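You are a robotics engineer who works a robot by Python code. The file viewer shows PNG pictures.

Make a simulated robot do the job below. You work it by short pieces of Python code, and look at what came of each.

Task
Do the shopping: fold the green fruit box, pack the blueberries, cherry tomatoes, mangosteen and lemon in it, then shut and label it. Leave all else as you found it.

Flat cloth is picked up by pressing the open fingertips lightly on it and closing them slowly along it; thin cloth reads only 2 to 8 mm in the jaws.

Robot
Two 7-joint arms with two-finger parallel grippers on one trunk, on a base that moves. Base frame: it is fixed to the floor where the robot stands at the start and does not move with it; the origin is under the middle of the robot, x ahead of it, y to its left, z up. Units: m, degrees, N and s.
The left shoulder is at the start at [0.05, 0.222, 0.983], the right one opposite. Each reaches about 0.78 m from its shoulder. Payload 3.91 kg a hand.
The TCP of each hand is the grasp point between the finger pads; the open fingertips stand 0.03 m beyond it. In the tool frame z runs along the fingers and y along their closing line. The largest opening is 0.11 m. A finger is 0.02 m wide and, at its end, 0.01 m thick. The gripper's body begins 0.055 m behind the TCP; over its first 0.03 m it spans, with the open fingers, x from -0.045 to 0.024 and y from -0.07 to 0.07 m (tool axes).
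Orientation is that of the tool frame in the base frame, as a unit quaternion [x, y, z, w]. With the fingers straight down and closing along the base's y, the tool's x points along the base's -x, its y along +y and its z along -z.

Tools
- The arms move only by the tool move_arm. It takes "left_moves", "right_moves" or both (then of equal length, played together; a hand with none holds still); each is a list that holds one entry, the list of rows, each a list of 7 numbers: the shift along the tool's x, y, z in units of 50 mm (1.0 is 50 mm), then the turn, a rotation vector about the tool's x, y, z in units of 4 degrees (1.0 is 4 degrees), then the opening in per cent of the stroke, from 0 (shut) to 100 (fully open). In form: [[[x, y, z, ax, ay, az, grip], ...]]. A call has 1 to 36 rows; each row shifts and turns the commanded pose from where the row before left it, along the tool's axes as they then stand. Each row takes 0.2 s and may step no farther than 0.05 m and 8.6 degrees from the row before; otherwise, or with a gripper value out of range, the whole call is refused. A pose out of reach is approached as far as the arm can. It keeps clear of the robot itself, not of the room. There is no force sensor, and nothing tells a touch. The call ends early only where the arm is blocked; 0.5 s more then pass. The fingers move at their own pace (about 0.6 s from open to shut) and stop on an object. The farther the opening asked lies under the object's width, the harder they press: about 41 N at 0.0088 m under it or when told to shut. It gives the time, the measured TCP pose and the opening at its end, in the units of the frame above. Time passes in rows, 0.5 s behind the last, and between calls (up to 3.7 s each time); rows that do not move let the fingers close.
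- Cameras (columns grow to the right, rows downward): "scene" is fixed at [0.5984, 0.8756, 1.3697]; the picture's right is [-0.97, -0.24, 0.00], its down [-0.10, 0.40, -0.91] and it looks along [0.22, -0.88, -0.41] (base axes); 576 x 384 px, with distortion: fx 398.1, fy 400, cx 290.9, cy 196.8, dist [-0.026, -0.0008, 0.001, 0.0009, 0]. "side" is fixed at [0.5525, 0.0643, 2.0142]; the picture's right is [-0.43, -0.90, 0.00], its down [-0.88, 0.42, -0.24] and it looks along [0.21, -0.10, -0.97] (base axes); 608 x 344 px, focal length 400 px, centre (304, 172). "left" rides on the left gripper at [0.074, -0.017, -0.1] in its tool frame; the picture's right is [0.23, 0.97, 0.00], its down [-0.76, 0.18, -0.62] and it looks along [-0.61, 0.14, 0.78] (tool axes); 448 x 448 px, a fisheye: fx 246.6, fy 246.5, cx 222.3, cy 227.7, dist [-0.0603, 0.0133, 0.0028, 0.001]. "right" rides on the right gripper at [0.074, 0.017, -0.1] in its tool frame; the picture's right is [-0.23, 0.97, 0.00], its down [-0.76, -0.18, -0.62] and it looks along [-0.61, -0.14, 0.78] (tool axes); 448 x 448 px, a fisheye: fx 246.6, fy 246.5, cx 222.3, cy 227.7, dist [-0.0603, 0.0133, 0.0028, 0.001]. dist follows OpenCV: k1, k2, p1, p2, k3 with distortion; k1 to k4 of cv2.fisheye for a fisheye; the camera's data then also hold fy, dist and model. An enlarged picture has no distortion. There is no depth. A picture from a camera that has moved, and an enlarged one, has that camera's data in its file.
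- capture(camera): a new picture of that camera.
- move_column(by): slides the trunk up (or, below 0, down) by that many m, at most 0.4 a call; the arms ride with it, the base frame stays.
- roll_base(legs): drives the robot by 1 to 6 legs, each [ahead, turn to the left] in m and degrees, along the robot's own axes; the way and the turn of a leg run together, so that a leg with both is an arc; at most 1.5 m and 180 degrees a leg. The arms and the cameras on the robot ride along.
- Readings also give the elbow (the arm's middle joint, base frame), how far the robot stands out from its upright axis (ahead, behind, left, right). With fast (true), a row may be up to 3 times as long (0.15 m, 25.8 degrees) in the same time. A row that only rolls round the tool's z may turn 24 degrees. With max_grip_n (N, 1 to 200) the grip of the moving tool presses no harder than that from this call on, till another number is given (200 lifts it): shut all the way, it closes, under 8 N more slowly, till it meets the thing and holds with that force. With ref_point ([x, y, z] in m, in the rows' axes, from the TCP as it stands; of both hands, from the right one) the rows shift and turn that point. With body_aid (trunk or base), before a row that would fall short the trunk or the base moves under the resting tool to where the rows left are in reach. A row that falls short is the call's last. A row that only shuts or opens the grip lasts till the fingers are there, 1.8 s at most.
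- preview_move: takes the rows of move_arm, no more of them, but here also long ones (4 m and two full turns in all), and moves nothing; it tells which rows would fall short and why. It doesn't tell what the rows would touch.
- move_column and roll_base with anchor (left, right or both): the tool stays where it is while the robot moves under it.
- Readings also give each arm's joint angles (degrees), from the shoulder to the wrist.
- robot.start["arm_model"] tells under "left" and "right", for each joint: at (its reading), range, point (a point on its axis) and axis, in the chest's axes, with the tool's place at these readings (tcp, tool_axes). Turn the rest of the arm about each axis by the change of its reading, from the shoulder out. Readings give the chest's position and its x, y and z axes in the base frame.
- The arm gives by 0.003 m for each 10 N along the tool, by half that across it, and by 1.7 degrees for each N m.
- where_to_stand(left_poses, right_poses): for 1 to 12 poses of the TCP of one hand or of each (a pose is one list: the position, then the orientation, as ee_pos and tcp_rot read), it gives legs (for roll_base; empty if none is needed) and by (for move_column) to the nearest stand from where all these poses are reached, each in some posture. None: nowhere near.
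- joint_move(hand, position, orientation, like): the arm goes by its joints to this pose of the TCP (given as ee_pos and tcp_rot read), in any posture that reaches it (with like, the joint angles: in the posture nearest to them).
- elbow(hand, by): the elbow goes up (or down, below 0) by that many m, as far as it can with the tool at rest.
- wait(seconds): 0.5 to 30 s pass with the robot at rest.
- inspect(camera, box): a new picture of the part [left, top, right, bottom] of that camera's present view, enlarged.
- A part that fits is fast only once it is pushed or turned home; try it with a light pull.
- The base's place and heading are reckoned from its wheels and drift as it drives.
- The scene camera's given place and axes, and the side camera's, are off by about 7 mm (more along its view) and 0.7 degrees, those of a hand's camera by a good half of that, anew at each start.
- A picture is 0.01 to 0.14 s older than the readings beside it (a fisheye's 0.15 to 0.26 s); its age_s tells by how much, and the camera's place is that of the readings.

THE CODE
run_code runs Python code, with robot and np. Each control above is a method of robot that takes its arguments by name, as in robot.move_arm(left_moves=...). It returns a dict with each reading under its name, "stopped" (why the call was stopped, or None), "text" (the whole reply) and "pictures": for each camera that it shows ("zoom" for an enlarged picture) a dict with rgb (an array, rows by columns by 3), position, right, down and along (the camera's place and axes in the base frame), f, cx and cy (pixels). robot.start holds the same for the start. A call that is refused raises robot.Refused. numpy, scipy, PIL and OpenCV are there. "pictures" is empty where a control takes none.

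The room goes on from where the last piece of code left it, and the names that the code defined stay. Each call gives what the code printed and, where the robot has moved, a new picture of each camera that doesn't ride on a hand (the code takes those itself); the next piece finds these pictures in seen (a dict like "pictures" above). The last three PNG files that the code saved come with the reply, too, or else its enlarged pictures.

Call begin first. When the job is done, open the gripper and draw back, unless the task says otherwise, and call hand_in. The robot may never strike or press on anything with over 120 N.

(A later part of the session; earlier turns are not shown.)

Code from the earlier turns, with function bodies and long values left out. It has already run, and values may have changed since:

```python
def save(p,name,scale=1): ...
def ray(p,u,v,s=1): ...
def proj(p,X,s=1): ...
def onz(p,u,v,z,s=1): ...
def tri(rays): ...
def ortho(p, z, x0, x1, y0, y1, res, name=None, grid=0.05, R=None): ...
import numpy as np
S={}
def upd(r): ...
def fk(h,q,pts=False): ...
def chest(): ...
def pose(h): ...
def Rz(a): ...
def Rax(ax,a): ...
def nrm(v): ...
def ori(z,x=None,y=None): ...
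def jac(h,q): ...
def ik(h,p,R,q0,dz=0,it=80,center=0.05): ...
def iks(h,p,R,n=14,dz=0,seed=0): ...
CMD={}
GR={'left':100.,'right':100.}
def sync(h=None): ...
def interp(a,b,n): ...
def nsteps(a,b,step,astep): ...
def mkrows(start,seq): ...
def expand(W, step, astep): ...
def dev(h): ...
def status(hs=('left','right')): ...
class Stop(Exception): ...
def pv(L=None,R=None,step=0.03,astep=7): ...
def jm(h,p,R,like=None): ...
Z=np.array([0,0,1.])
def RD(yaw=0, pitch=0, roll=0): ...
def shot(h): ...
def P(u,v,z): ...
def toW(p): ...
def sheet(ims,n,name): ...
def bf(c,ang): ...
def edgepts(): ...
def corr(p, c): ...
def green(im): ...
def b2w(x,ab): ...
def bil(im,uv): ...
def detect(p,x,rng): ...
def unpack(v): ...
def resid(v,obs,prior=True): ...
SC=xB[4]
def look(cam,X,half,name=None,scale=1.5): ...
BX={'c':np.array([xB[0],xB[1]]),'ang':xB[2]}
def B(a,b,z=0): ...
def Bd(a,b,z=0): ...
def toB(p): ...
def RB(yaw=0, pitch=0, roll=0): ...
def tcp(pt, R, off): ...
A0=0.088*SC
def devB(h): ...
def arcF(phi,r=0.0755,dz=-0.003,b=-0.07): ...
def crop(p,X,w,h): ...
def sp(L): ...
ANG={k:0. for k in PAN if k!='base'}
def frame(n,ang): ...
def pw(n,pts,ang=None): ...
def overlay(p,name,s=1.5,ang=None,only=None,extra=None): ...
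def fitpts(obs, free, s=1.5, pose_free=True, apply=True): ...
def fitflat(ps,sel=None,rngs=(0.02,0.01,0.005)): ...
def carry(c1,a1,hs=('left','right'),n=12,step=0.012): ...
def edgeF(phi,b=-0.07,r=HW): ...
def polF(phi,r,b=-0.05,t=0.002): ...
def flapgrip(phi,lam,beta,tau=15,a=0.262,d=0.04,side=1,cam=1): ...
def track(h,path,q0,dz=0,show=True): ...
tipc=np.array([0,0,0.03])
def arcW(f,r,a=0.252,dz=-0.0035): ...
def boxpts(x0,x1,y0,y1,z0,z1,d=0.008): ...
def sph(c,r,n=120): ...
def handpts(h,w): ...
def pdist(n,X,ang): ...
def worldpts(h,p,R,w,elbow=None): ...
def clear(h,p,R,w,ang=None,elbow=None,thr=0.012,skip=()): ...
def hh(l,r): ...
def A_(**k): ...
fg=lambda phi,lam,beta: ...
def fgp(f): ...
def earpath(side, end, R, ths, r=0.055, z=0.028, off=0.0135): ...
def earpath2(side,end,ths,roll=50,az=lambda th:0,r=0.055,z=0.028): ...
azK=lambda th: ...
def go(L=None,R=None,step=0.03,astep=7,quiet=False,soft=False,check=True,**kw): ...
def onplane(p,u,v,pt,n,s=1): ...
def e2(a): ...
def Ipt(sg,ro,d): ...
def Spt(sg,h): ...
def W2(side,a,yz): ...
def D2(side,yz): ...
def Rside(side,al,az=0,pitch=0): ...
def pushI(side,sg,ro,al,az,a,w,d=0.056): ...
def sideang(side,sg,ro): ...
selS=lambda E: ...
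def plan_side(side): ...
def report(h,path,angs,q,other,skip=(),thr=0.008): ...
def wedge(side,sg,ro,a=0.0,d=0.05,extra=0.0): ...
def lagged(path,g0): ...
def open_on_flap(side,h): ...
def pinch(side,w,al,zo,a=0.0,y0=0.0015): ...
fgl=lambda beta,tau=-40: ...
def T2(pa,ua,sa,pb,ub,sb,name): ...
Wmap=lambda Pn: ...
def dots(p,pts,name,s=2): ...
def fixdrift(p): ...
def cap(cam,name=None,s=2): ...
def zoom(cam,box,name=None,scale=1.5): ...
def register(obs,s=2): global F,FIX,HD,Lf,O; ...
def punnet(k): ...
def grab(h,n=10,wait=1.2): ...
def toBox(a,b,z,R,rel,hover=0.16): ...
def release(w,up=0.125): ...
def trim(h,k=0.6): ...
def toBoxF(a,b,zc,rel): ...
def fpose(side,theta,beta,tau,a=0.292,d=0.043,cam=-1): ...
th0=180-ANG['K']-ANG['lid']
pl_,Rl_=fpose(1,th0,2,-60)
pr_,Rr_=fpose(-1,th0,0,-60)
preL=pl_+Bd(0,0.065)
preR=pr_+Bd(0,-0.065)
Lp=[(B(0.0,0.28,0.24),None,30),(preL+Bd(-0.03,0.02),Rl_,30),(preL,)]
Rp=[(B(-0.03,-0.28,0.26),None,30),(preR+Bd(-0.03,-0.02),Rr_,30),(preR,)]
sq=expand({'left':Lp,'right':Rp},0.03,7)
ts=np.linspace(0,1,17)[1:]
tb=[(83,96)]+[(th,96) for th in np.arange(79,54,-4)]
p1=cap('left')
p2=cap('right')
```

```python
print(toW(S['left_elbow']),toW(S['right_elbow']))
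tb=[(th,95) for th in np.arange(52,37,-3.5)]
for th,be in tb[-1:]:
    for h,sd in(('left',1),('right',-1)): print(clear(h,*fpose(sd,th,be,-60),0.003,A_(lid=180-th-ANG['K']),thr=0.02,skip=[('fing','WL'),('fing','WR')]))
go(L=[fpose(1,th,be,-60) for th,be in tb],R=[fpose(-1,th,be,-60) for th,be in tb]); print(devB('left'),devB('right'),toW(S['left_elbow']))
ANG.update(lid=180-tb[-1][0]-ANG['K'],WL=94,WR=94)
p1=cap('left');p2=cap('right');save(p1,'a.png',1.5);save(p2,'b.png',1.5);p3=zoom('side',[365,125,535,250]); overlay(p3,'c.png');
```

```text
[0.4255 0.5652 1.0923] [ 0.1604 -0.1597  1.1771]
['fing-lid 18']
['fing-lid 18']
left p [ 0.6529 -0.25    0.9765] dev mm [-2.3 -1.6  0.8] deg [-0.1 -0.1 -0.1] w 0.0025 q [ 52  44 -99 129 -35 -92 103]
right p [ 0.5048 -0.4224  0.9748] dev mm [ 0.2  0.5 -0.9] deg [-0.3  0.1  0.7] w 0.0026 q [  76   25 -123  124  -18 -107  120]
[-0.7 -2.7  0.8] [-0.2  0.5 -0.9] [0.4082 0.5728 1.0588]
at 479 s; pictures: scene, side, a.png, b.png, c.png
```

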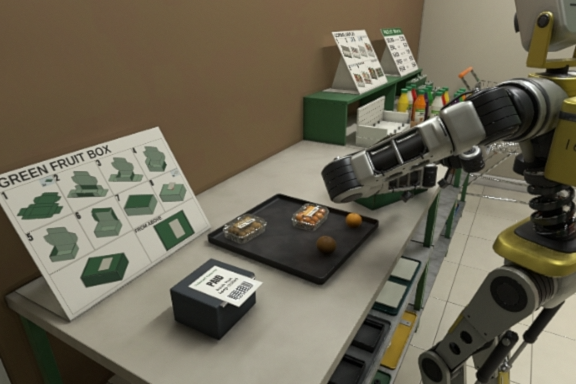

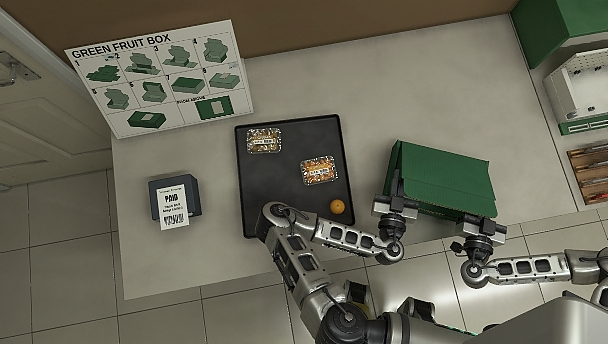

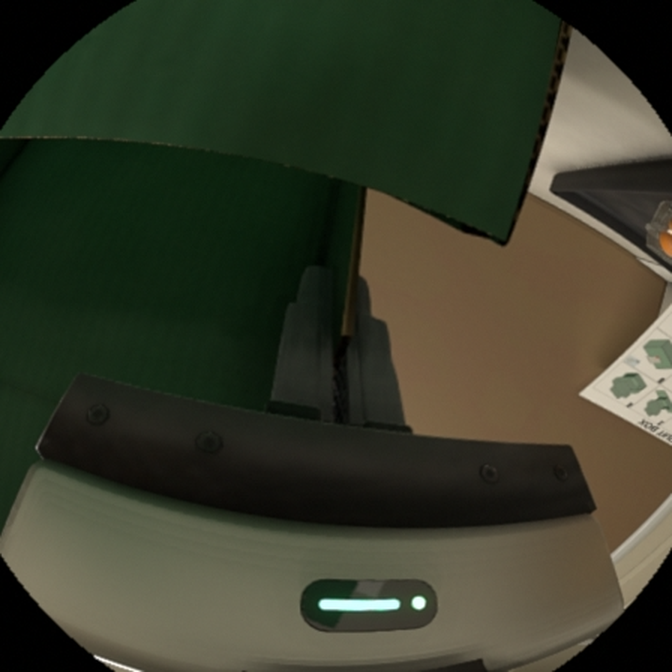

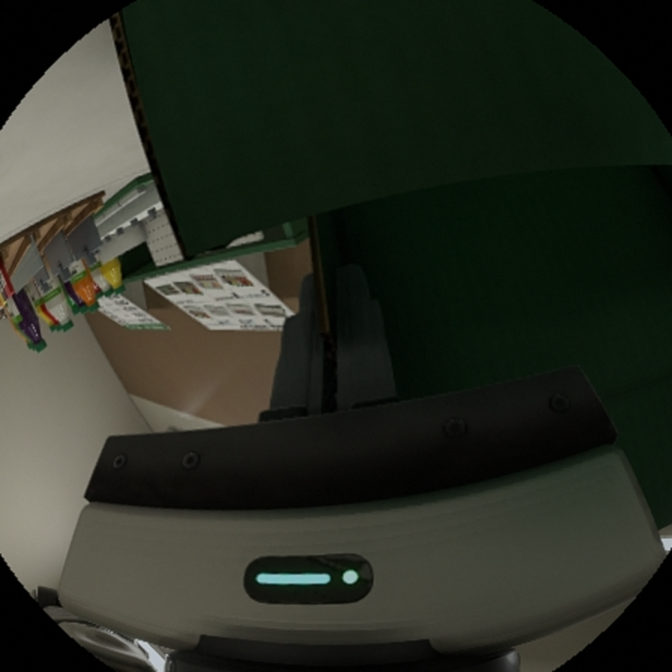

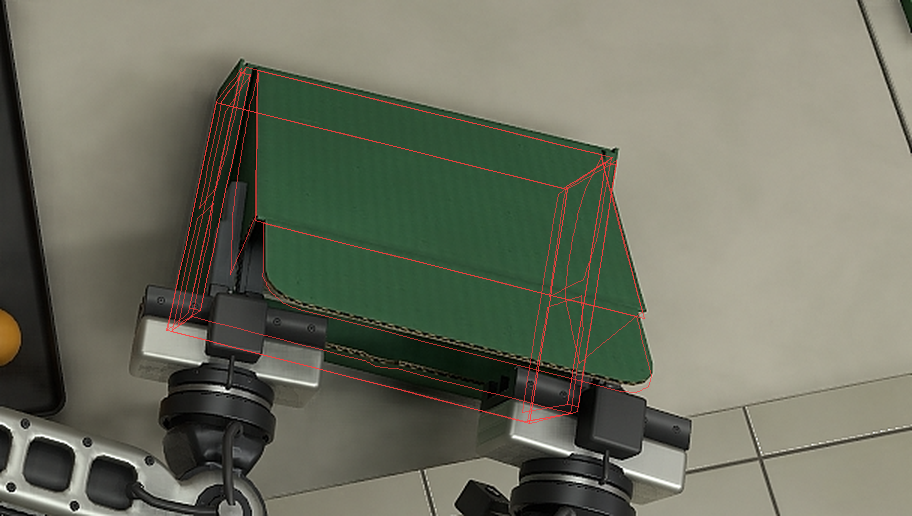

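```python
go(L=[fpose(1,38,91,-60)],R=[fpose(-1,38,91,-60)],quiet=True)
go(L=[(None,None,10),(None,None,18),(None,None,18)],R=[(None,None,10),(None,None,18),(None,None,18)],quiet=True,max_grip_n=200); upd(robot.wait(seconds=0.5))
(pl_,Rl_),(pr_,Rr_)=CMD['left'],CMD['right']
go(L=[(pl_-0.065*Rl_[:,2],)],R=[(pr_-0.065*Rr_[:,2],)],step=0.015)
go(L=[(pl_-0.065*Rl_[:,2]+Bd(0,0.075,0.02),)],R=[(pr_-0.065*Rr_[:,2]+Bd(0,-0.09,0.02),)])
p1=cap('left');p2=cap('right');overlay(p1,'a.png');overlay(p2,'b.png');p3=zoom('side',[365,125,535,250]); overlay(p3,'c.png');
```

```text
left p [ 0.6062 -0.2046  0.9855] dev mm [-1.8 -0.1  0.8] deg [0.1 0.1 0.2] w 0.0195 q [  49   46 -106  139  -44 -100   97]
right p [ 0.4532 -0.383   0.9845] dev mm [-1.1 -0.3 -0.2] deg [-0.2 -0.2  0. ] w 0.0195 q [  58   31 -113  134  -37 -110  100]
PV left hand would fall short: row 3, 4 (row 3: joint 4 at its end (1 is at the shoulder); short by 0.007 m and 0.0 degrees; the last pose is in reach with the trunk moved by -0.4 m; with body_aid the robot looks for a place from which the rows are in reach)
Traceback (most recent call last):
  File "code93", line 5, in <module>
    go(L=[(pl_-0.065*Rl_[:,2]+Bd(0,0.075,0.02),)],R=[(pr_-0.065*Rr_[:,2]+Bd(0,-0.09,0.02),)])
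    ~~^^^^^^^^^^^^^^^^^^^^^^^^^^^^^^^^^^^^^^^^^^^^^^^^^^^^^^^^^^^^^^^^^^^^^^^^^^^^^^^^^^^^^^^
Stop: preview
at 482 s; pictures: scene, side
```

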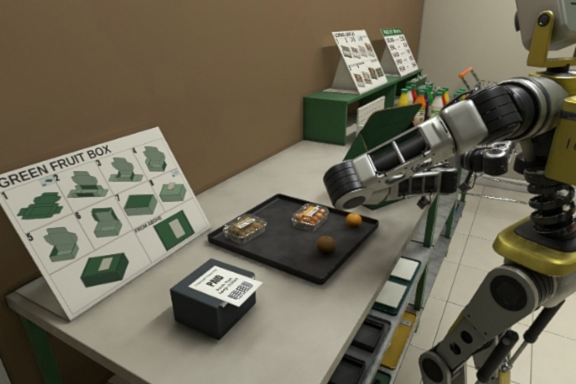

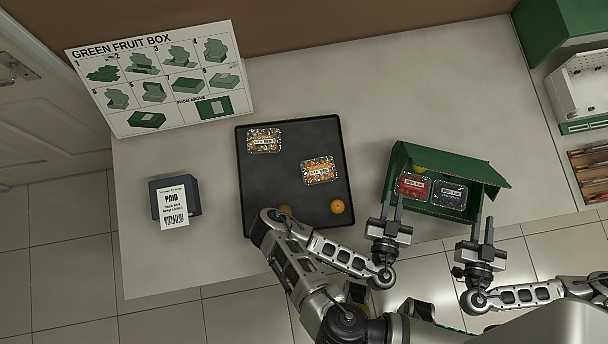

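```python
ANG.update(lid=180-55-ANG['K'],WL=89,WR=89)
p1=cap('left');p2=cap('right');overlay(p1,'a.png');overlay(p2,'b.png');p3=zoom('side',[365,125,535,250]); overlay(p3,'c.png');
```

```text
at 482 s; pictures: a.png, b.png, c.png
```

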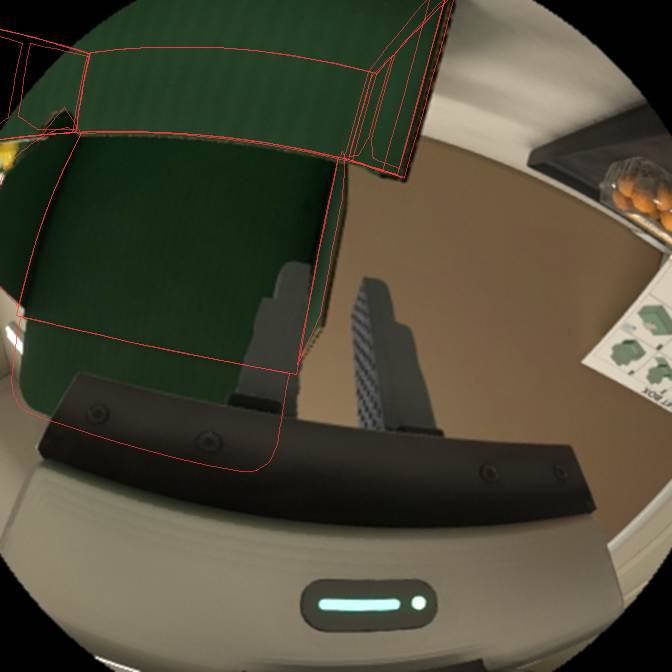

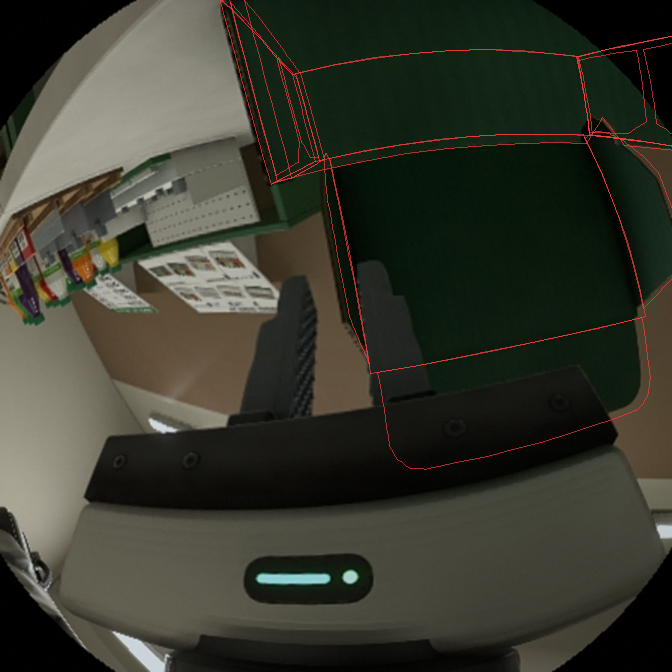

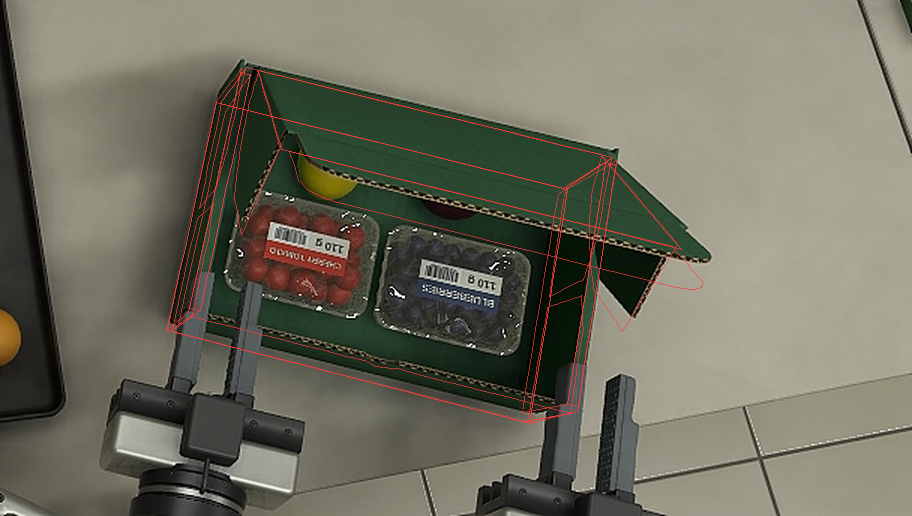

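```python
fitpts([(p3,'SL',(.0885,.2105),(241,62)),(p3,'SR',(.0885,-.2105),(617,150)),(p3,'F',(-.156,0),(386,365)),(p3,'lid',(.34,.12),(285,131)),(p3,'WR',(.309,-.1895),(634,318)),(p1,'F',(-.167,.128),(404,179)),(p2,'F',(-.167,-.128),(272,183)),(p3,'base',(.088,.131),(217,98))],['lid','WR'])
ANG['WL']=ANG['WR']; th1=180-ANG['K']-ANG['lid']; print(th1)
def tuckgrip(theta,tau,side=-1,tilt=25,d=0.048,ins=0.012,cam=-1):
    ang=A_(lid=180-theta-ANG['K'],T=tau)
    q=np.array([0.3395*SC+d,side*(0.1148*SC-ins),-0.0015]); p=pw('T',[q,q+[1,0,0],q+[0,side,0]],ang); t=p[1]-p[0]; eb=p[2]-p[0]
    return p[0],ori(-eb*np.cos(np.radians(tilt))-t*np.sin(np.radians(tilt)),x=t*cam)
seqT=[(th1,0),(55,30),(52,60),(50,92)]
for cam in(-1,1):
    path=[tuckgrip(*s,cam=cam) for s in seqT]
    for q,m,e in iks('right',*path[0])[:2]:
        print('cam',cam)
        for s,(p,R) in zip(seqT,path):
            q,e,m,Pj=ik('right',p,R,q,center=0.03); print(s,np.round(q).astype(int),round(e,4),'elbow',np.round(toW(Pj[3]),2),clear('right',p,R,0.003,A_(lid=180-s[0]-ANG['K'],T=s[1]),Pj[3],skip=[('fing','T')]))
print(S['right_joint angles'],S['left_joint angles'])
```

```text
res [-0.5  3.5 -0.9  4.4 -8.4 -2.9  1.1  1.   0.2 -0.9 -9.4 -5.7  6.5 -2.5 -1.1  1.7]
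centre [0.46   0.1189 0.853 ] ang rel -24.47 {'lid': np.float64(33.5), 'WR': np.float64(87.0)}
58.02672991866083
cam -1
(np.float64(58.02672991866083), 0) [ 84  59 -86 113 -48  31  96] 0.0 elbow [ 0.02 -0.22  1.18] []
(55, 30) [ 64  64 -76 124 -56  13  63] 0.0 elbow [-0.02 -0.22  1.14] []
(52, 60) [ 18  52 -37 121 -50  19   7] 0.0 elbow [-0.06 -0.16  1.02] []
(50, 92) [  6  31 -21 107 -45  44 -42] 0.0 elbow [-0.05 -0.08  0.94] ['fing-WR 4']
cam -1
(np.float64(58.02672991866083), 0) [ 59  54 -55 113 -67  44 108] 0.0 elbow [ 0.03 -0.21  1.11] []
(55, 30) [ 45  60 -54 124 -74  22  77] 0.0 elbow [-0.02 -0.21  1.09] []
(52, 60) [ 15  48 -32 121 -58  23  14] 0.0 elbow [-0.06 -0.15  1.01] []
(50, 92) [  6  29 -19 107 -48  46 -40] 0.0 elbow [-0.05 -0.07  0.94] ['fing-WR 4']
cam 1
(np.float64(58.02672991866083), 0) [ 80  59 -81 113 -51  33 -82] 0.0 elbow [ 0.02 -0.22  1.17] []
(55, 30) [  55   63  -65  124  -66   17 -108] 0.0 elbow [-0.02 -0.21  1.12] []
(52, 60) [   8   39  -22  121  -73   32 -157] 0.0 elbow [-0.06 -0.11  0.97] []
(50, 92) [  -9   16   -4  118  -88   53 -171] 0.1876 elbow [-0.08  0.01  0.91] ['fing-WR 4']
cam 1
(np.float64(58.02672991866083), 0) [ 58  53 -53 113 -69  45 -71] 0.0 elbow [ 0.03 -0.21  1.11] []
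(55, 30) [  40   58  -48  124  -78   25 -101] 0.0 elbow [-0.02 -0.2   1.08] []
(52, 60) [   7   38  -20  121  -74   34 -156] 0.0 elbow [-0.06 -0.11  0.96] []
(50, 92) [  -9   14    1  119  -94   54 -171] 0.1945 elbow [-0.08  0.02  0.91] ['fing-WR 4']
[57.6, 31.3, -113.2, 134.1, -37.3, -110.5, 100.1] [49.0, 45.9, -106.0, 139.3, -44.1, -100.3, 97.3]
at 482 s; pictures: none, as the robot has not moved
```

```python
pT0,RT0=tuckgrip(th1,0)
Robs=ori(Bd(0,-np.cos(np.radians(40)),-np.sin(np.radians(40))),x=-Z)
(pl_,Rl_),(pr_,Rr_)=CMD['left'],CMD['right']
Lp=[(pl_+Bd(-0.005,0.045,0.0),Rz(-30)@Rl_),(B(-0.10,0.22,0.15),Rz(-65)@Rl_),(B(-0.085,0.24,0.145),Robs,100)]
Rp=[(pr_+Bd(-0.005,-0.05,0.0),Rz(30)@Rr_),(B(-0.08,-0.21,0.2),Rz(65)@Rr_),(pT0-0.075*RT0[:,2],RT0,28)]
sq=expand({'left':Lp,'right':Rp},0.02,7)
bad=[c for c in [clear(h,p,R,g*0.0011,thr=0.006) for h in sq for p,R,g in sq[h]] if c]; print(bad)
if not bad: go(L=Lp,R=Rp)
print(toW(S['left_elbow']))
p1=cap('left');p2=cap('right');overlay(p1,'a.png');overlay(p2,'b.png');
```

```text
[]
left p [ 0.7014 -0.1239  0.9979] dev mm [-0.2  0.5 -0.1] deg [-0.   0.   0.4] w 0.1098 q [ 19  70 -22 105 -61  75 108]
right p [ 0.471  -0.4635  1.1418] dev mm [ 0.7  0.8 -1.2] deg [-0.3  0.  -0.1] w 0.0303 q [ 42  57 -28 114 -65  60 106]
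[0.3329 0.7048 1.1049]
at 490 s; pictures: scene, side, a.png, b.png
```

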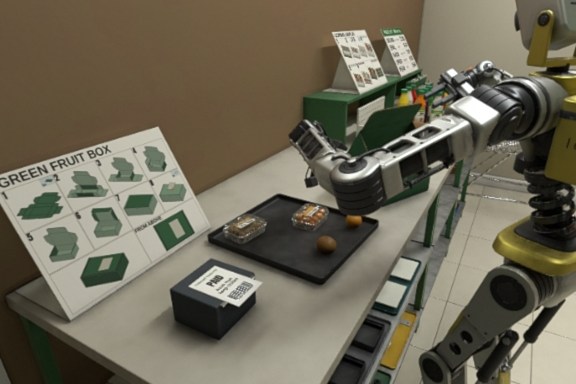

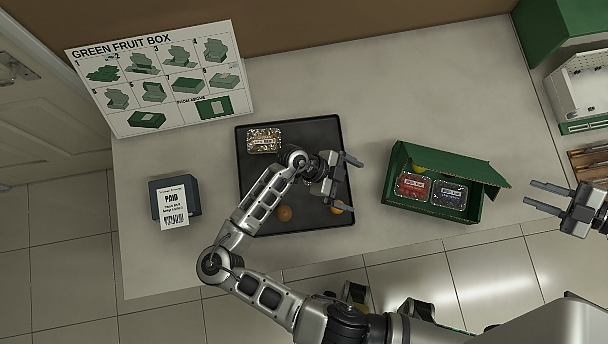

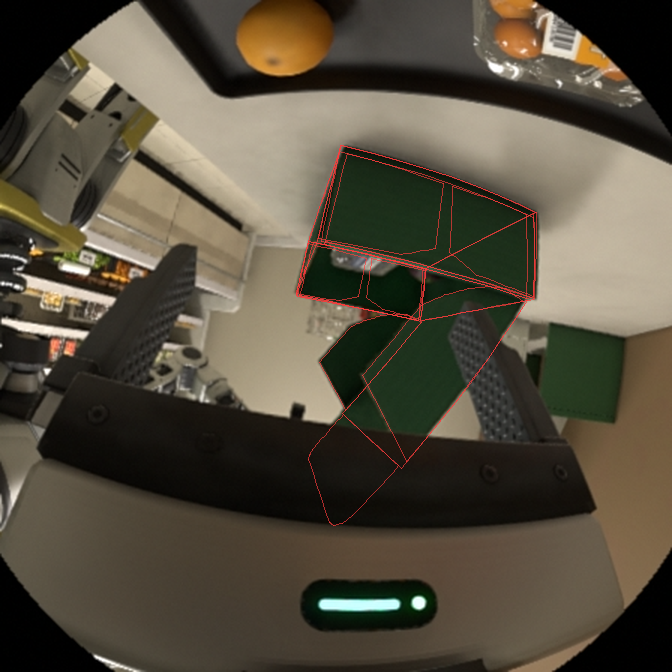

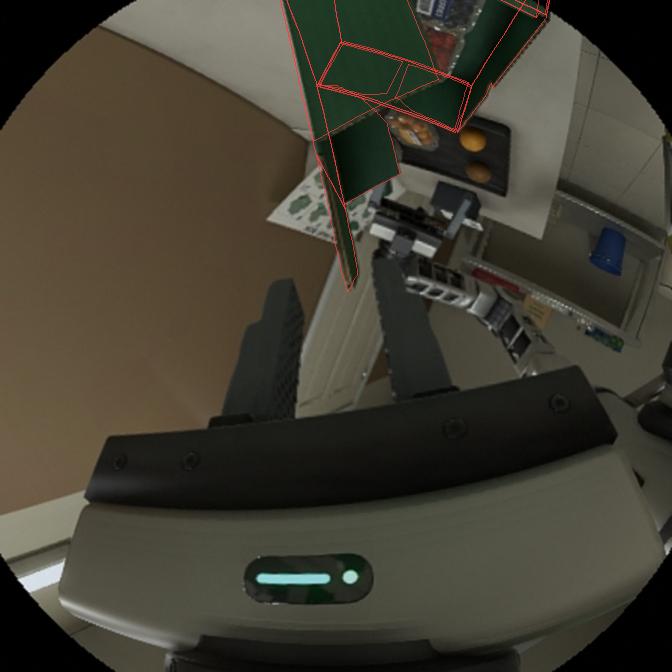

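```python
go(R=[(pT0,RT0)],step=0.02,quiet=True)
go(R=[(None,None,0)],max_grip_n=25,quiet=True); upd(robot.wait(seconds=1)); print(S['right_gripper_width'])
ts=np.linspace(0,1,17)[1:]
go(R=[tuckgrip(th1+(50-th1)*min(1,t*2),92*t) for t in ts]); print(devB('right'),toW(S['right_elbow']))
ANG.update(lid=180-50-ANG['K'],T=92)
overlay(cap('left'),'a.png')
go(R=[tuckgrip(50,t) for t in (85,78,71,64,58)],quiet=True)
go(R=[(None,None,12),(None,None,24),(None,None,24)],quiet=True,max_grip_n=200); upd(robot.wait(seconds=0.5))
p,R=CMD['right']; go(R=[(p-0.06*R[:,2]+Z*0.004,)],step=0.02)
ANG.update(lid=180-55-ANG['K'],T=56)
p1=cap('left');p2=cap('right');overlay(p1,'b.png');overlay(p2,'c.png');
```

```text
0.0025
right p [ 0.5041 -0.4037  1.0288] dev mm [ 1.2 -0.9 -0.9] deg [-0.1 -0.   0. ] w 0.0024 q [  3  20 -11 106 -59  53 -33]
[ 1.5  0.1 -0.9] [-0.0371 -0.0319  0.9212]
right p [ 0.4416 -0.4214  1.056 ] dev mm [ 1.5 -0.5  0. ] deg [-0.5 -0.  -0.4] w 0.0267 q [ -6  44  -7 125 -60  38  13]
at 501 s; pictures: scene, side, a.png, b.png, c.png
```

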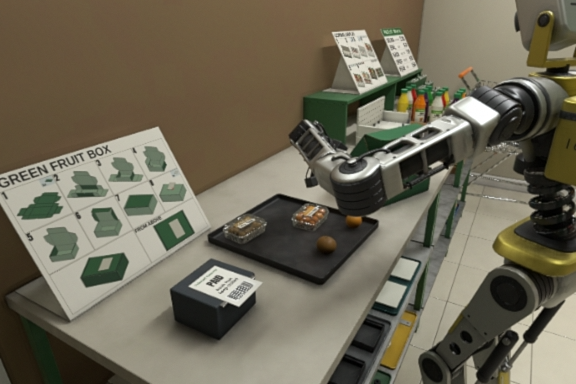

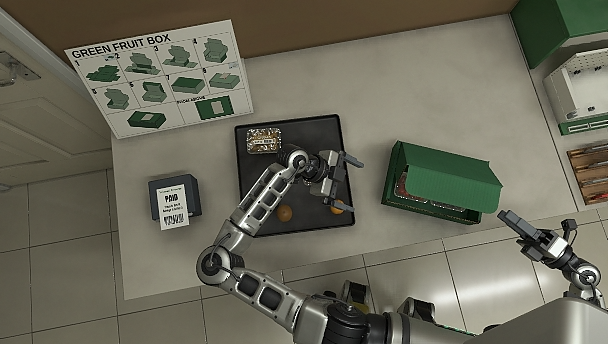

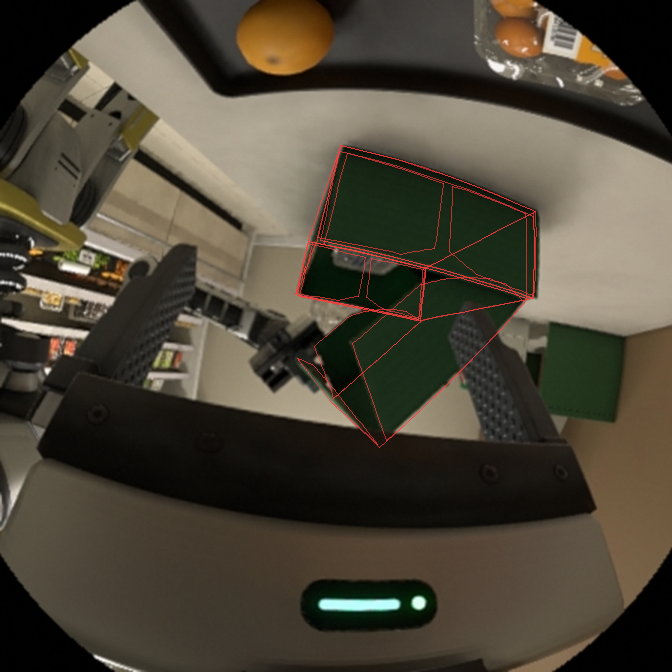

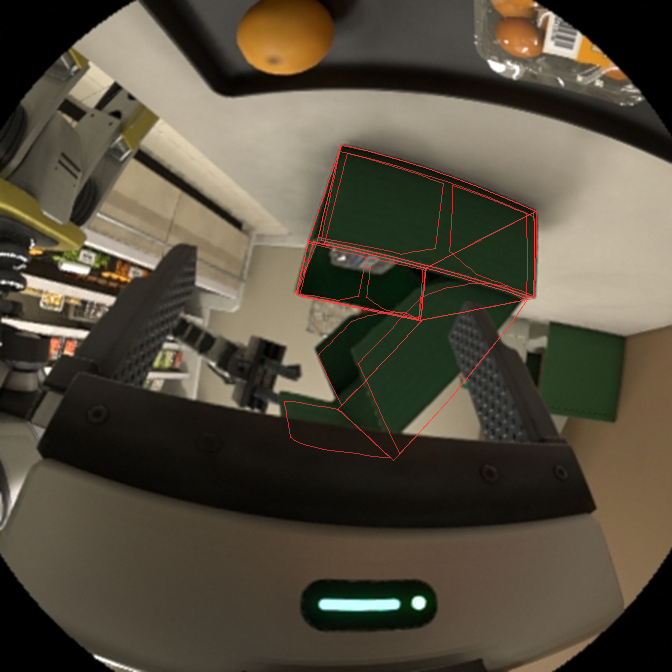

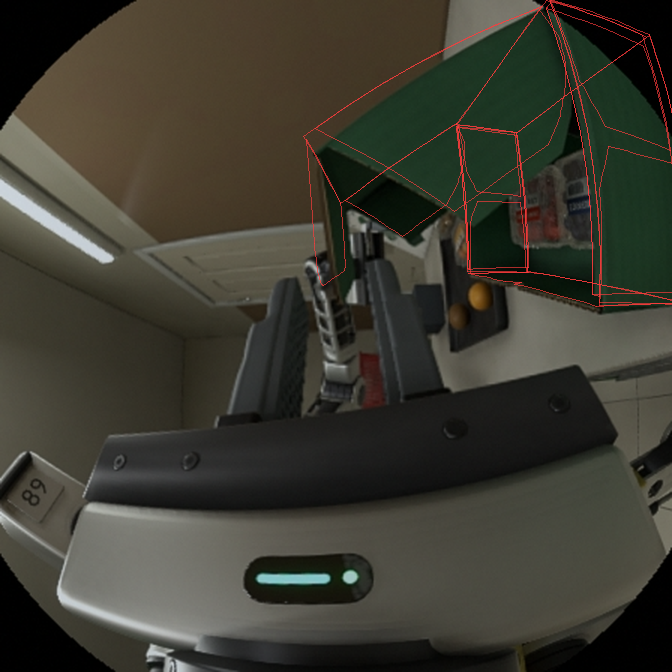

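```python
fitpts([(p2,'lid',(.34,-.12),(322,146)),(p2,'WL',(.309,.1895),(413,243)),(p1,'WL',(.309,.1895),(350,364))],['lid'],pose_free=False)
th2=180-ANG['K']-ANG['lid']; print(th2)
def LA(th,tau): return A_(lid=180-th-ANG['K'],T=tau)
def lidpt(th,h,b=0.): return pw('lid',[[0.1675*SC+h,b,-0.003]],LA(th,0))[0]
def twedge(th,tau,d=0.043,extra=0.,b=0.0):
    ang=LA(th,tau); Cl=pw('lid',[[0.3395*SC-d,b,-0.003]],ang)[0]; Ct=pw('T',[[0.3395*SC+d,b,-0.003]],ang)[0]
    w=np.linalg.norm(Cl-Ct); y=(Cl-Ct)/w; x=Bd(0,1); R=np.stack([x,y,np.cross(x,y)],1)
    return tcp((Cl+Ct)/2,R,tipc),R,(w+extra)/0.0011
print(RB(-90)[:,1],twedge(52,55)[1][:,2])
seqW=[(th2,55),(46,70),(40,85),(33,98),(28,105),(18,105)]
path=[twedge(*s) for s in seqW]
for q,m,e in iks('right',*path[0][:2])[:3]:
    print('branch'); report('right',path,[LA(*s) for s in seqW],q,None,skip=[('fing','T'),('fing','lid')],thr=0.012)
```

```text
res [ -7.2   1.7  -4.4  -3.5   5.1 -10.9]
centre [0.46   0.1189 0.853 ] ang rel -24.47 {'lid': np.float64(39.2)}
52.342401092157644
[ 0.7632 -0.6461  0.    ] [-0.3165  0.2679 -0.91  ]
branch
[-0.009  0.     0.224] w0.079 [ 98  -4 -95  47 -61 107 -37]  [] (0.202, 'body', 'cam')
[-0.027 -0.     0.207] w0.074 [101   5 -98  71 -67  92 -25]  [] (0.189, 'body', 'cam')
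[-0.041  0.     0.19 ] w0.067 [ 104    9 -101   88  -79   82  -13]  [] (0.173, 'body', 'cam')
[-0.053  0.     0.17 ] w0.061 [ 105   10 -104  102  -94   76    2]  [] (0.162, 'body', 'cam')
[-0.06  -0.     0.155] w0.057 [ 104    9 -107  108 -106   76   12]  [] (0.157, 'body', 'cam')
[-0.071  0.     0.129] w0.057 [ 102    6 -112  114 -122   78   25]  ['fing-F 5'] (0.14, 'fing', 'cam')
at 501 s; pictures: none, as the robot has not moved
```

```python
p0,R0,g0=twedge(th2,55,extra=0.012); p,R=CMD['right']
Rmid=interp((p,R),(p0,RB(-90)),2)[0][1]
way=[(B(-0.07,-0.22,0.27),Rmid,g0),(B(-0.05,-0.12,0.30),RB(-90,-5)),(p0+Z*0.045,R0)]
sq=expand({'right':way},0.02,7); bad=[c for c in [clear('right',p,R,g*0.0011,thr=0.008) for p,R,g in sq['right']] if c]; print(bad)
if not bad:
    go(R=way); trim('right')
    go(R=[(p0+Z*0.006,R0)],step=0.012)
p1=cap('left');p2=cap('right');overlay(p1,'b.png');overlay(p2,'c.png');
```

```text
[]
right p [ 0.6041 -0.357   1.1201] dev mm [-0.1 -0.6 -1.6] deg [-0.3  0.1 -0.1] w 0.0913 q [102  -5 -94  44 -58 111 -37]
right p [ 0.6033 -0.3578  1.0823] dev mm [-0.9 -1.4 -0.4] deg [-0.1  0.  -0.1] w 0.0913 q [ 99  -4 -95  47 -60 107 -37]
at 508 s; pictures: scene, side, b.png, c.png
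```

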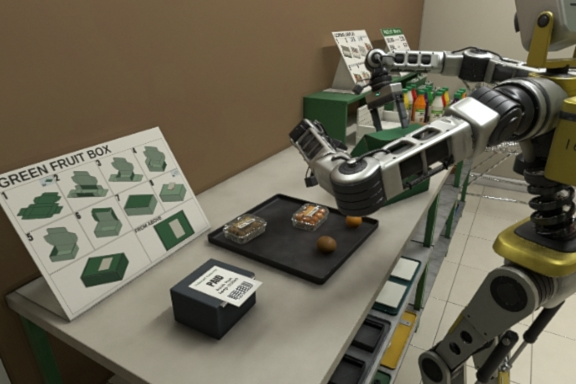

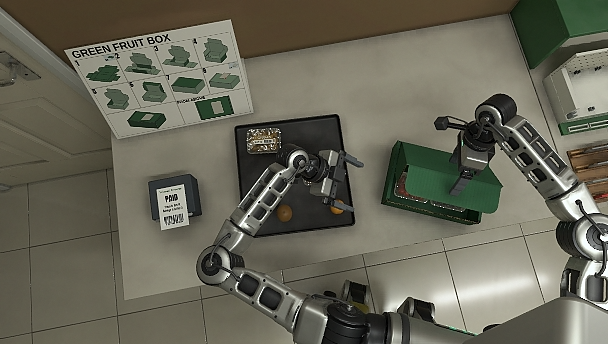

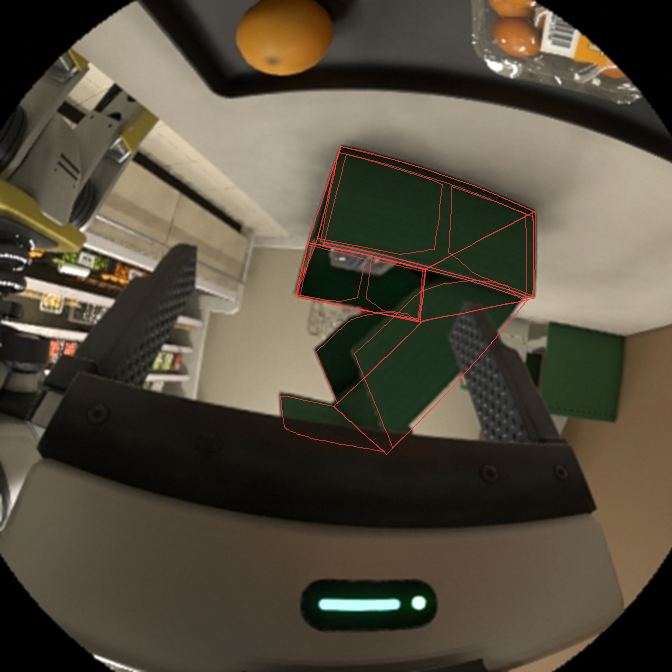

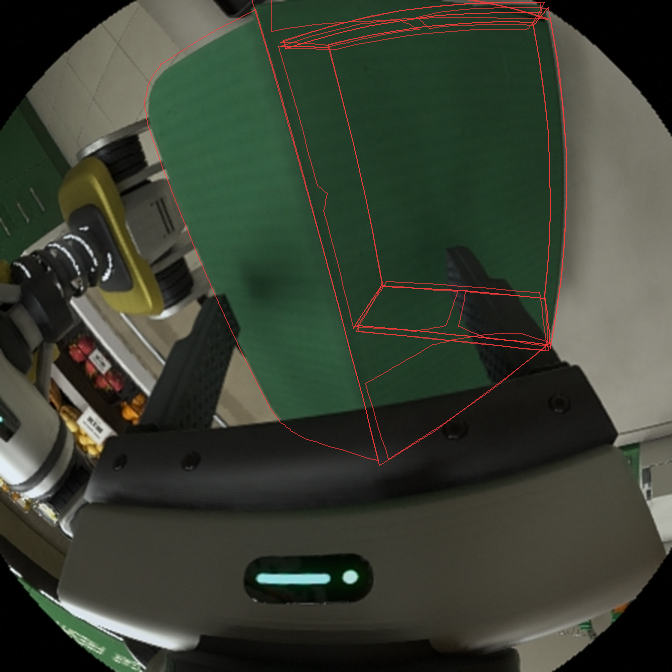

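```python
KW=np.array([(th2,55),(46,60),(41,72),(36,86),(32,98),(30,106)])
ss=np.linspace(0,5,17); pts=[(np.interp(s,range(6),KW[:,0]),np.interp(s,range(6),KW[:,1])) for s in ss]
go(R=lagged([twedge(*s) for s in pts],GR['right']),max_grip_n=20); upd(robot.wait(seconds=0.5)); print(devB('right'),S['right_gripper_width'],GR['right']*.0011)
ANG.update(LA(30,106))
p1=cap('left');p2=cap('right');overlay(p1,'b.png');overlay(p2,'c.png'); pzl=zoom('left',[150,130,300,290]); overlay(pzl,'a.png')
```

```text
right p [ 0.5684 -0.326   1.0144] dev mm [ 0.4 -0.3  1. ] deg [0.1 0.  0.1] w 0.0576 q [ 108    8 -110  107 -101   72   10]
[0.5 0.1 1. ] 0.0573 0.05654790505135995
at 513 s; pictures: scene, side, b.png, c.png, a.png
```

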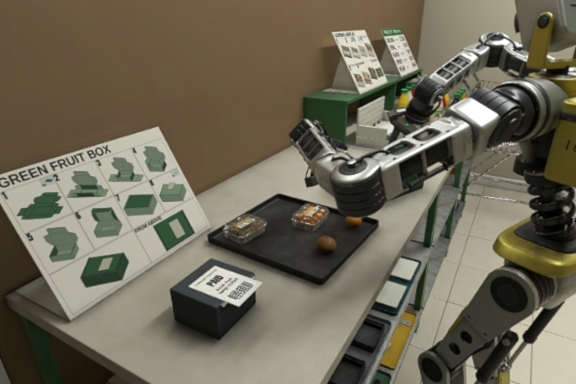

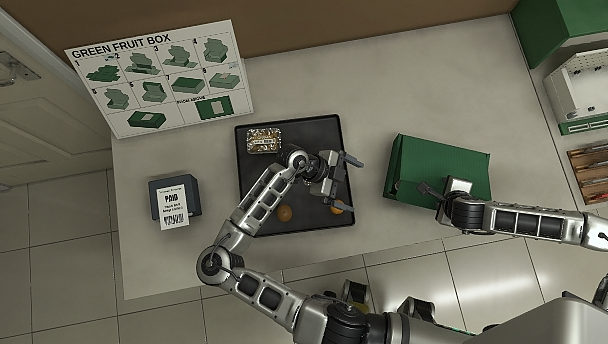

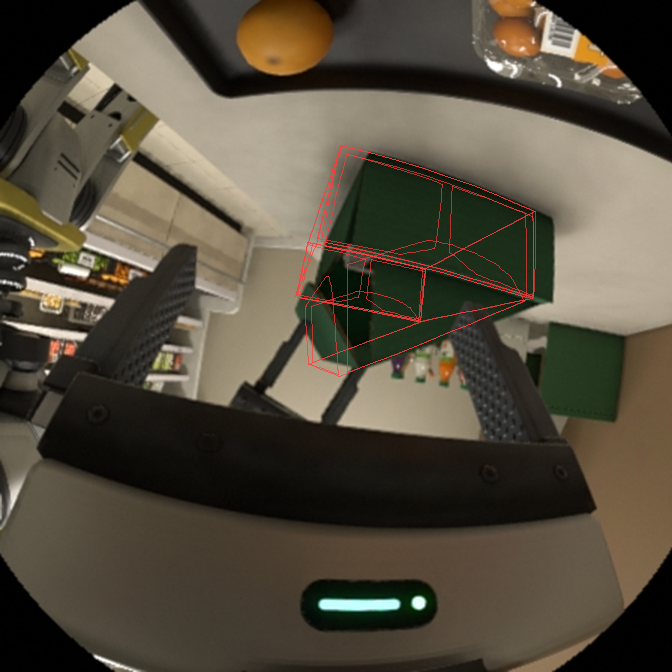

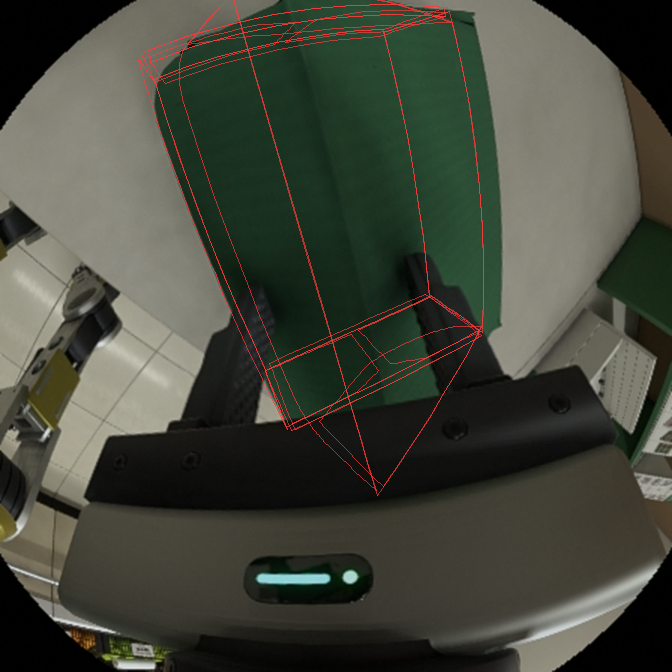

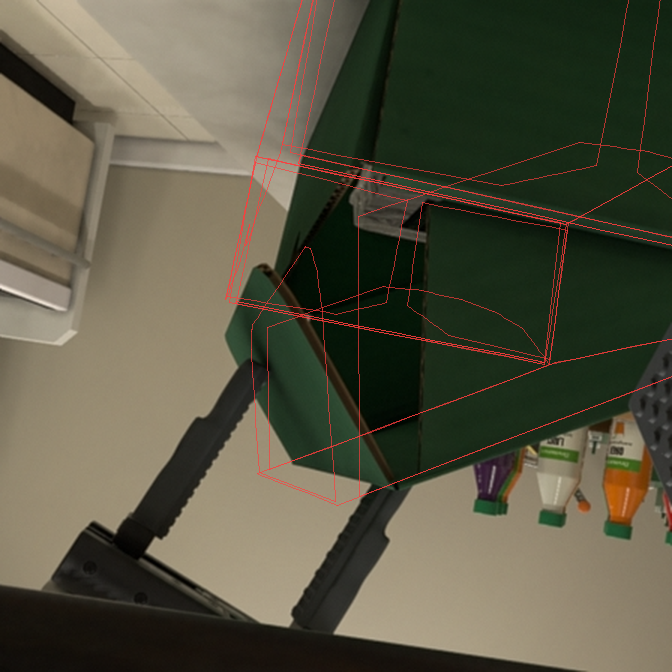

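```python
p3=zoom('side',[370,115,520,230],'a.png',1.5); print(toB(pose('right')[0]))
```

```text
[-0.0564  0.0001  0.1614]
at 513 s; pictures: a.png
```

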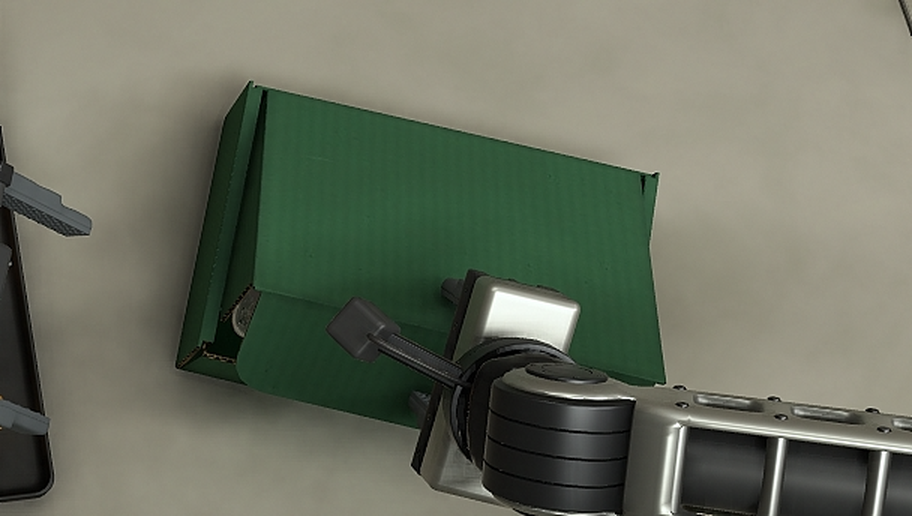

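```python
BXprev=(BX['c'].copy(),BX['ang'])
fitpts([(p3,'SL',(.0885,.2105),(251,83)),(p3,'SR',(.0885,-.2105),(657,174)),(p3,'base',(-.088,.131),(177,366)),(p3,'base',(.088,.131),(224,119)),(p3,'lid',(.34,.12),(254,287)),(p3,'lid',(.34,-.12),(664,383)),(pzl,'lid',(.34,.12),(400,487)),(pzl,'T',(.4135,.093),(263,266))],['lid','T'])
print('theta',180-ANG['K']-ANG['lid'],'right TCP',toB(pose('right')[0]))
Rs=RB(180,8); ps_=tcp(B(A0+0.002+0.0015+0.011+0.003,0.012,0.052),Rs,tipc)
sol=iks('left',ps_,Rs)
for q,m,e in sol[:3]: print(np.round(q),round(m),clear('left',ps_,Rs,0.11,elbow=e,thr=0.015),hh((ps_,Rs,0.11,e),(*CMD['right'],0.057,np.array(S['right_elbow']))))
print(S['left_joint angles'])
```

```text
res [-0.6  1.6  0.6  1.7 -1.6  4.1 -0.6  4.7 -0.1 -0.8  3.1 -1.8  5.1 -1.  -1.  -1.9]
centre [0.4806 0.1085 0.853 ] ang rel -23.76 {'lid': np.float64(64.5), 'T': np.float64(77.2)}
theta 27.00124414591258 right TCP [-0.0794  0.002   0.1614]
[  82.    4.  -90.   47. -101.   78.   46.] 27 ['fing-K -1', 'fing-lid 1'] (0.002, 'arm', 'cam')
[  78.    4.  -82.   47.   71.  -81. -135.] 27 ['fing-K -1', 'fing-lid 1'] (0.002, 'arm', 'cam')
[  63.   -5.  -39.   47.   28.  -96. -147.] 18 ['fing-K -1', 'fing-lid 1'] (0.002, 'arm', 'cam')
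[19.6, 70.4, -21.3, 105.7, -61.3, 75.4, 108.5]
at 513 s; pictures: none, as the robot has not moved
```

```python
th3=180-ANG['K']-ANG['lid']
fut=[(*CMD['right'],0.057),twedge(30,77,0.045,0.01,-0.01)[:2]+(0.08,),twedge(28,106,0.045,0,-0.01)[:2]+(0.058,),twedge(18,105,0.045,0,-0.01)[:2]+(0.058,)]
res=[]
for roll in(-25,-35):
  for pit in(0,6,12):
    for w,bc,zc in((0.08,0.005,0.048),(0.07,0.0,0.05)):
        Rs=RB(180,pit,roll); ps_=tcp(B(A0+0.0035+0.012+0.002,bc,zc),Rs,tipc)
        q,e,m,Pj=ik('left',ps_,Rs,[80,10,-85,50,-90,85,40],center=0.03)
        print(roll,pit,w,np.round(q).astype(int),round(e,3),clear('left',ps_,Rs,w,A_(lid=180-31-ANG['K']),elbow=Pj[3],thr=0.012),min(hh((ps_,Rs,w,Pj[3]),f) for f in fut))
```

```text
-25 0 0.08 [ 76  10 -81  41 -82  72  28] 0.0 ['fing-K 1', 'fing-lid 2', 'body-lid 6'] (0.031, 'arm', 'cam')
-25 0 0.07 [ 77  10 -81  41 -82  72  28] 0.0 ['fing-K 1', 'fing-lid 2', 'body-lid 8'] (0.027, 'arm', 'cam')
-25 6 0.08 [ 76  16 -82  53 -86  65  33] 0.0 ['fing-K -1', 'fing-lid -1', 'body-lid 0'] (0.032, 'arm', 'cam')
-25 6 0.07 [ 76  15 -82  53 -86  65  33] 0.0 ['fing-K -1', 'fing-lid -1', 'body-lid 2'] (0.029, 'arm', 'cam')
-25 12 0.08 [ 75  20 -83  62 -92  60  37] 0.0 ['fing-K -1', 'fing-lid -1', 'body-lid -1'] (0.031, 'arm', 'cam')
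-25 12 0.07 [ 75  19 -83  62 -92  60  38] 0.0 ['fing-K -1', 'fing-lid -1', 'body-lid -1'] (0.028, 'arm', 'cam')
-35 0 0.08 [ 73  14 -76  43 -76  69  21] 0.0 ['fing-K 1', 'fing-lid 2', 'body-K 1', 'body-lid -1', 'body-WL 6'] (0.056, 'arm', 'cam')
-35 0 0.07 [ 73  13 -76  42 -76  69  22] 0.0 ['fing-K 1', 'fing-lid 2', 'body-K 5', 'body-lid -1', 'body-WL 12'] (0.052, 'arm', 'cam')
-35 6 0.08 [ 71  19 -76  53 -80  62  24] 0.0 ['fing-K -1', 'fing-lid -1', 'body-K 0', 'body-lid -1', 'body-IL 12', 'body-WL 3'] (0.061, 'arm', 'cam')
-35 6 0.07 [ 71  18 -76  53 -80  62  25] 0.0 ['fing-K -1', 'fing-lid -1', 'body-K 4', 'body-lid -1', 'body-WL 8'] (0.056, 'arm', 'cam')
-35 12 0.08 [ 70  22 -77  61 -84  56  27] 0.0 ['fing-K -1', 'fing-lid -1', 'body-K 1', 'body-lid -1', 'body-PL 10', 'body-IL 10', 'body-WL 1'] (0.053, 'body', 'fing')
-35 12 0.07 [ 70  22 -77  61 -85  56  27] 0.0 ['fing-K -1', 'fing-lid -1', 'body-K 2', 'body-lid -1', 'body-WL 4'] (0.052, 'body', 'fing')
at 513 s; pictures: none, as the robot has not moved
```

```python
import inspect as _ins
status()
print(BX, ANG)
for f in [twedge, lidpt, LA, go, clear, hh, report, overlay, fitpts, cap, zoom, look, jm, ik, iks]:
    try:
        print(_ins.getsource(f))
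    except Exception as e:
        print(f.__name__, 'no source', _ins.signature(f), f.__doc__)
```

```text
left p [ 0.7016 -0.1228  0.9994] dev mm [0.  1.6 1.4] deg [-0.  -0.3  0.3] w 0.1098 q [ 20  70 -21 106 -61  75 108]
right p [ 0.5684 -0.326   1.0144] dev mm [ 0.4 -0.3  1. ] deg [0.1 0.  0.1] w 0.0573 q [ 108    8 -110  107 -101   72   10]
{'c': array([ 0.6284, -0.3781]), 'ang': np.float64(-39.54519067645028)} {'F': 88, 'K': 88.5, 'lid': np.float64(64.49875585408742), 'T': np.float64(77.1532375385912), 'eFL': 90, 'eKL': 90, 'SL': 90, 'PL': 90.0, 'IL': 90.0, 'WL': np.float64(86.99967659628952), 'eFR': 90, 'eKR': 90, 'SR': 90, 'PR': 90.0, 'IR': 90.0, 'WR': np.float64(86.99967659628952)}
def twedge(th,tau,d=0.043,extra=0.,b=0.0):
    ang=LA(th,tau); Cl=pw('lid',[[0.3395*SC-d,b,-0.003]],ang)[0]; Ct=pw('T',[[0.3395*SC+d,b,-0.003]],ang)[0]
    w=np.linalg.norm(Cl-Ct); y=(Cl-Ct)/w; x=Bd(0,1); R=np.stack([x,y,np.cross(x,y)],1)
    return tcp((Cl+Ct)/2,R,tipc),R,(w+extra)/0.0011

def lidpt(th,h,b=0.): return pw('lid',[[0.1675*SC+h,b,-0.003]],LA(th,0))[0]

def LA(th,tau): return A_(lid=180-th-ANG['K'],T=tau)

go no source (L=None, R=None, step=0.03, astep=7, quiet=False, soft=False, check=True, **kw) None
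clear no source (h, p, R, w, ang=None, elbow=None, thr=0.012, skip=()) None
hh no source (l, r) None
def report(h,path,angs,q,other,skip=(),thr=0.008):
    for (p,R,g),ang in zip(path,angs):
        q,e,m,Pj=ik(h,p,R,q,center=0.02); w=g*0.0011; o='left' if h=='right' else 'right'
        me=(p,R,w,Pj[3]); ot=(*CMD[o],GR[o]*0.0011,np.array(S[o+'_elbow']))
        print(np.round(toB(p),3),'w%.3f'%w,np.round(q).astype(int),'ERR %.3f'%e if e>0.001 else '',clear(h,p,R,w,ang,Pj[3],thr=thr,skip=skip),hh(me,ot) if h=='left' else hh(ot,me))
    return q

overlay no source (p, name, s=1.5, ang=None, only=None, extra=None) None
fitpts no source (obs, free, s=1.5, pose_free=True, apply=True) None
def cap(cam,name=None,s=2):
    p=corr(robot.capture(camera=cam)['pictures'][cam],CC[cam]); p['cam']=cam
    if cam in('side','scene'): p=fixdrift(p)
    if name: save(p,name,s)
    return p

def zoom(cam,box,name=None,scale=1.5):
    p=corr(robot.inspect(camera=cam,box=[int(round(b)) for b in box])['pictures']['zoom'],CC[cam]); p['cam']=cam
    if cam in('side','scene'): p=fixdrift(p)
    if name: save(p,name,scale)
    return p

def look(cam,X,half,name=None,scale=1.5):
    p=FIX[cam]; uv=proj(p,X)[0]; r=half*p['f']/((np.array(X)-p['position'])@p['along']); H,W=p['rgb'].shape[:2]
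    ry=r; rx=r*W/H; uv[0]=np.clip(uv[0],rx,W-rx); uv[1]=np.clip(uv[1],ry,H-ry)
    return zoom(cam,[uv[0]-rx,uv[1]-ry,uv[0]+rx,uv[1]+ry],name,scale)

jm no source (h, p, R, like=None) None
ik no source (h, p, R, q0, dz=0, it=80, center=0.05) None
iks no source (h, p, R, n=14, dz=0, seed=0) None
at 513 s; pictures: none, as the robot has not moved
```

```python
pl=cap('left','l.png'); pr=cap('right','r.png'); ps=zoom('side',[370,115,520,230],'s.png')
```

```text
at 513 s; pictures: l.png, r.png, s.png
```

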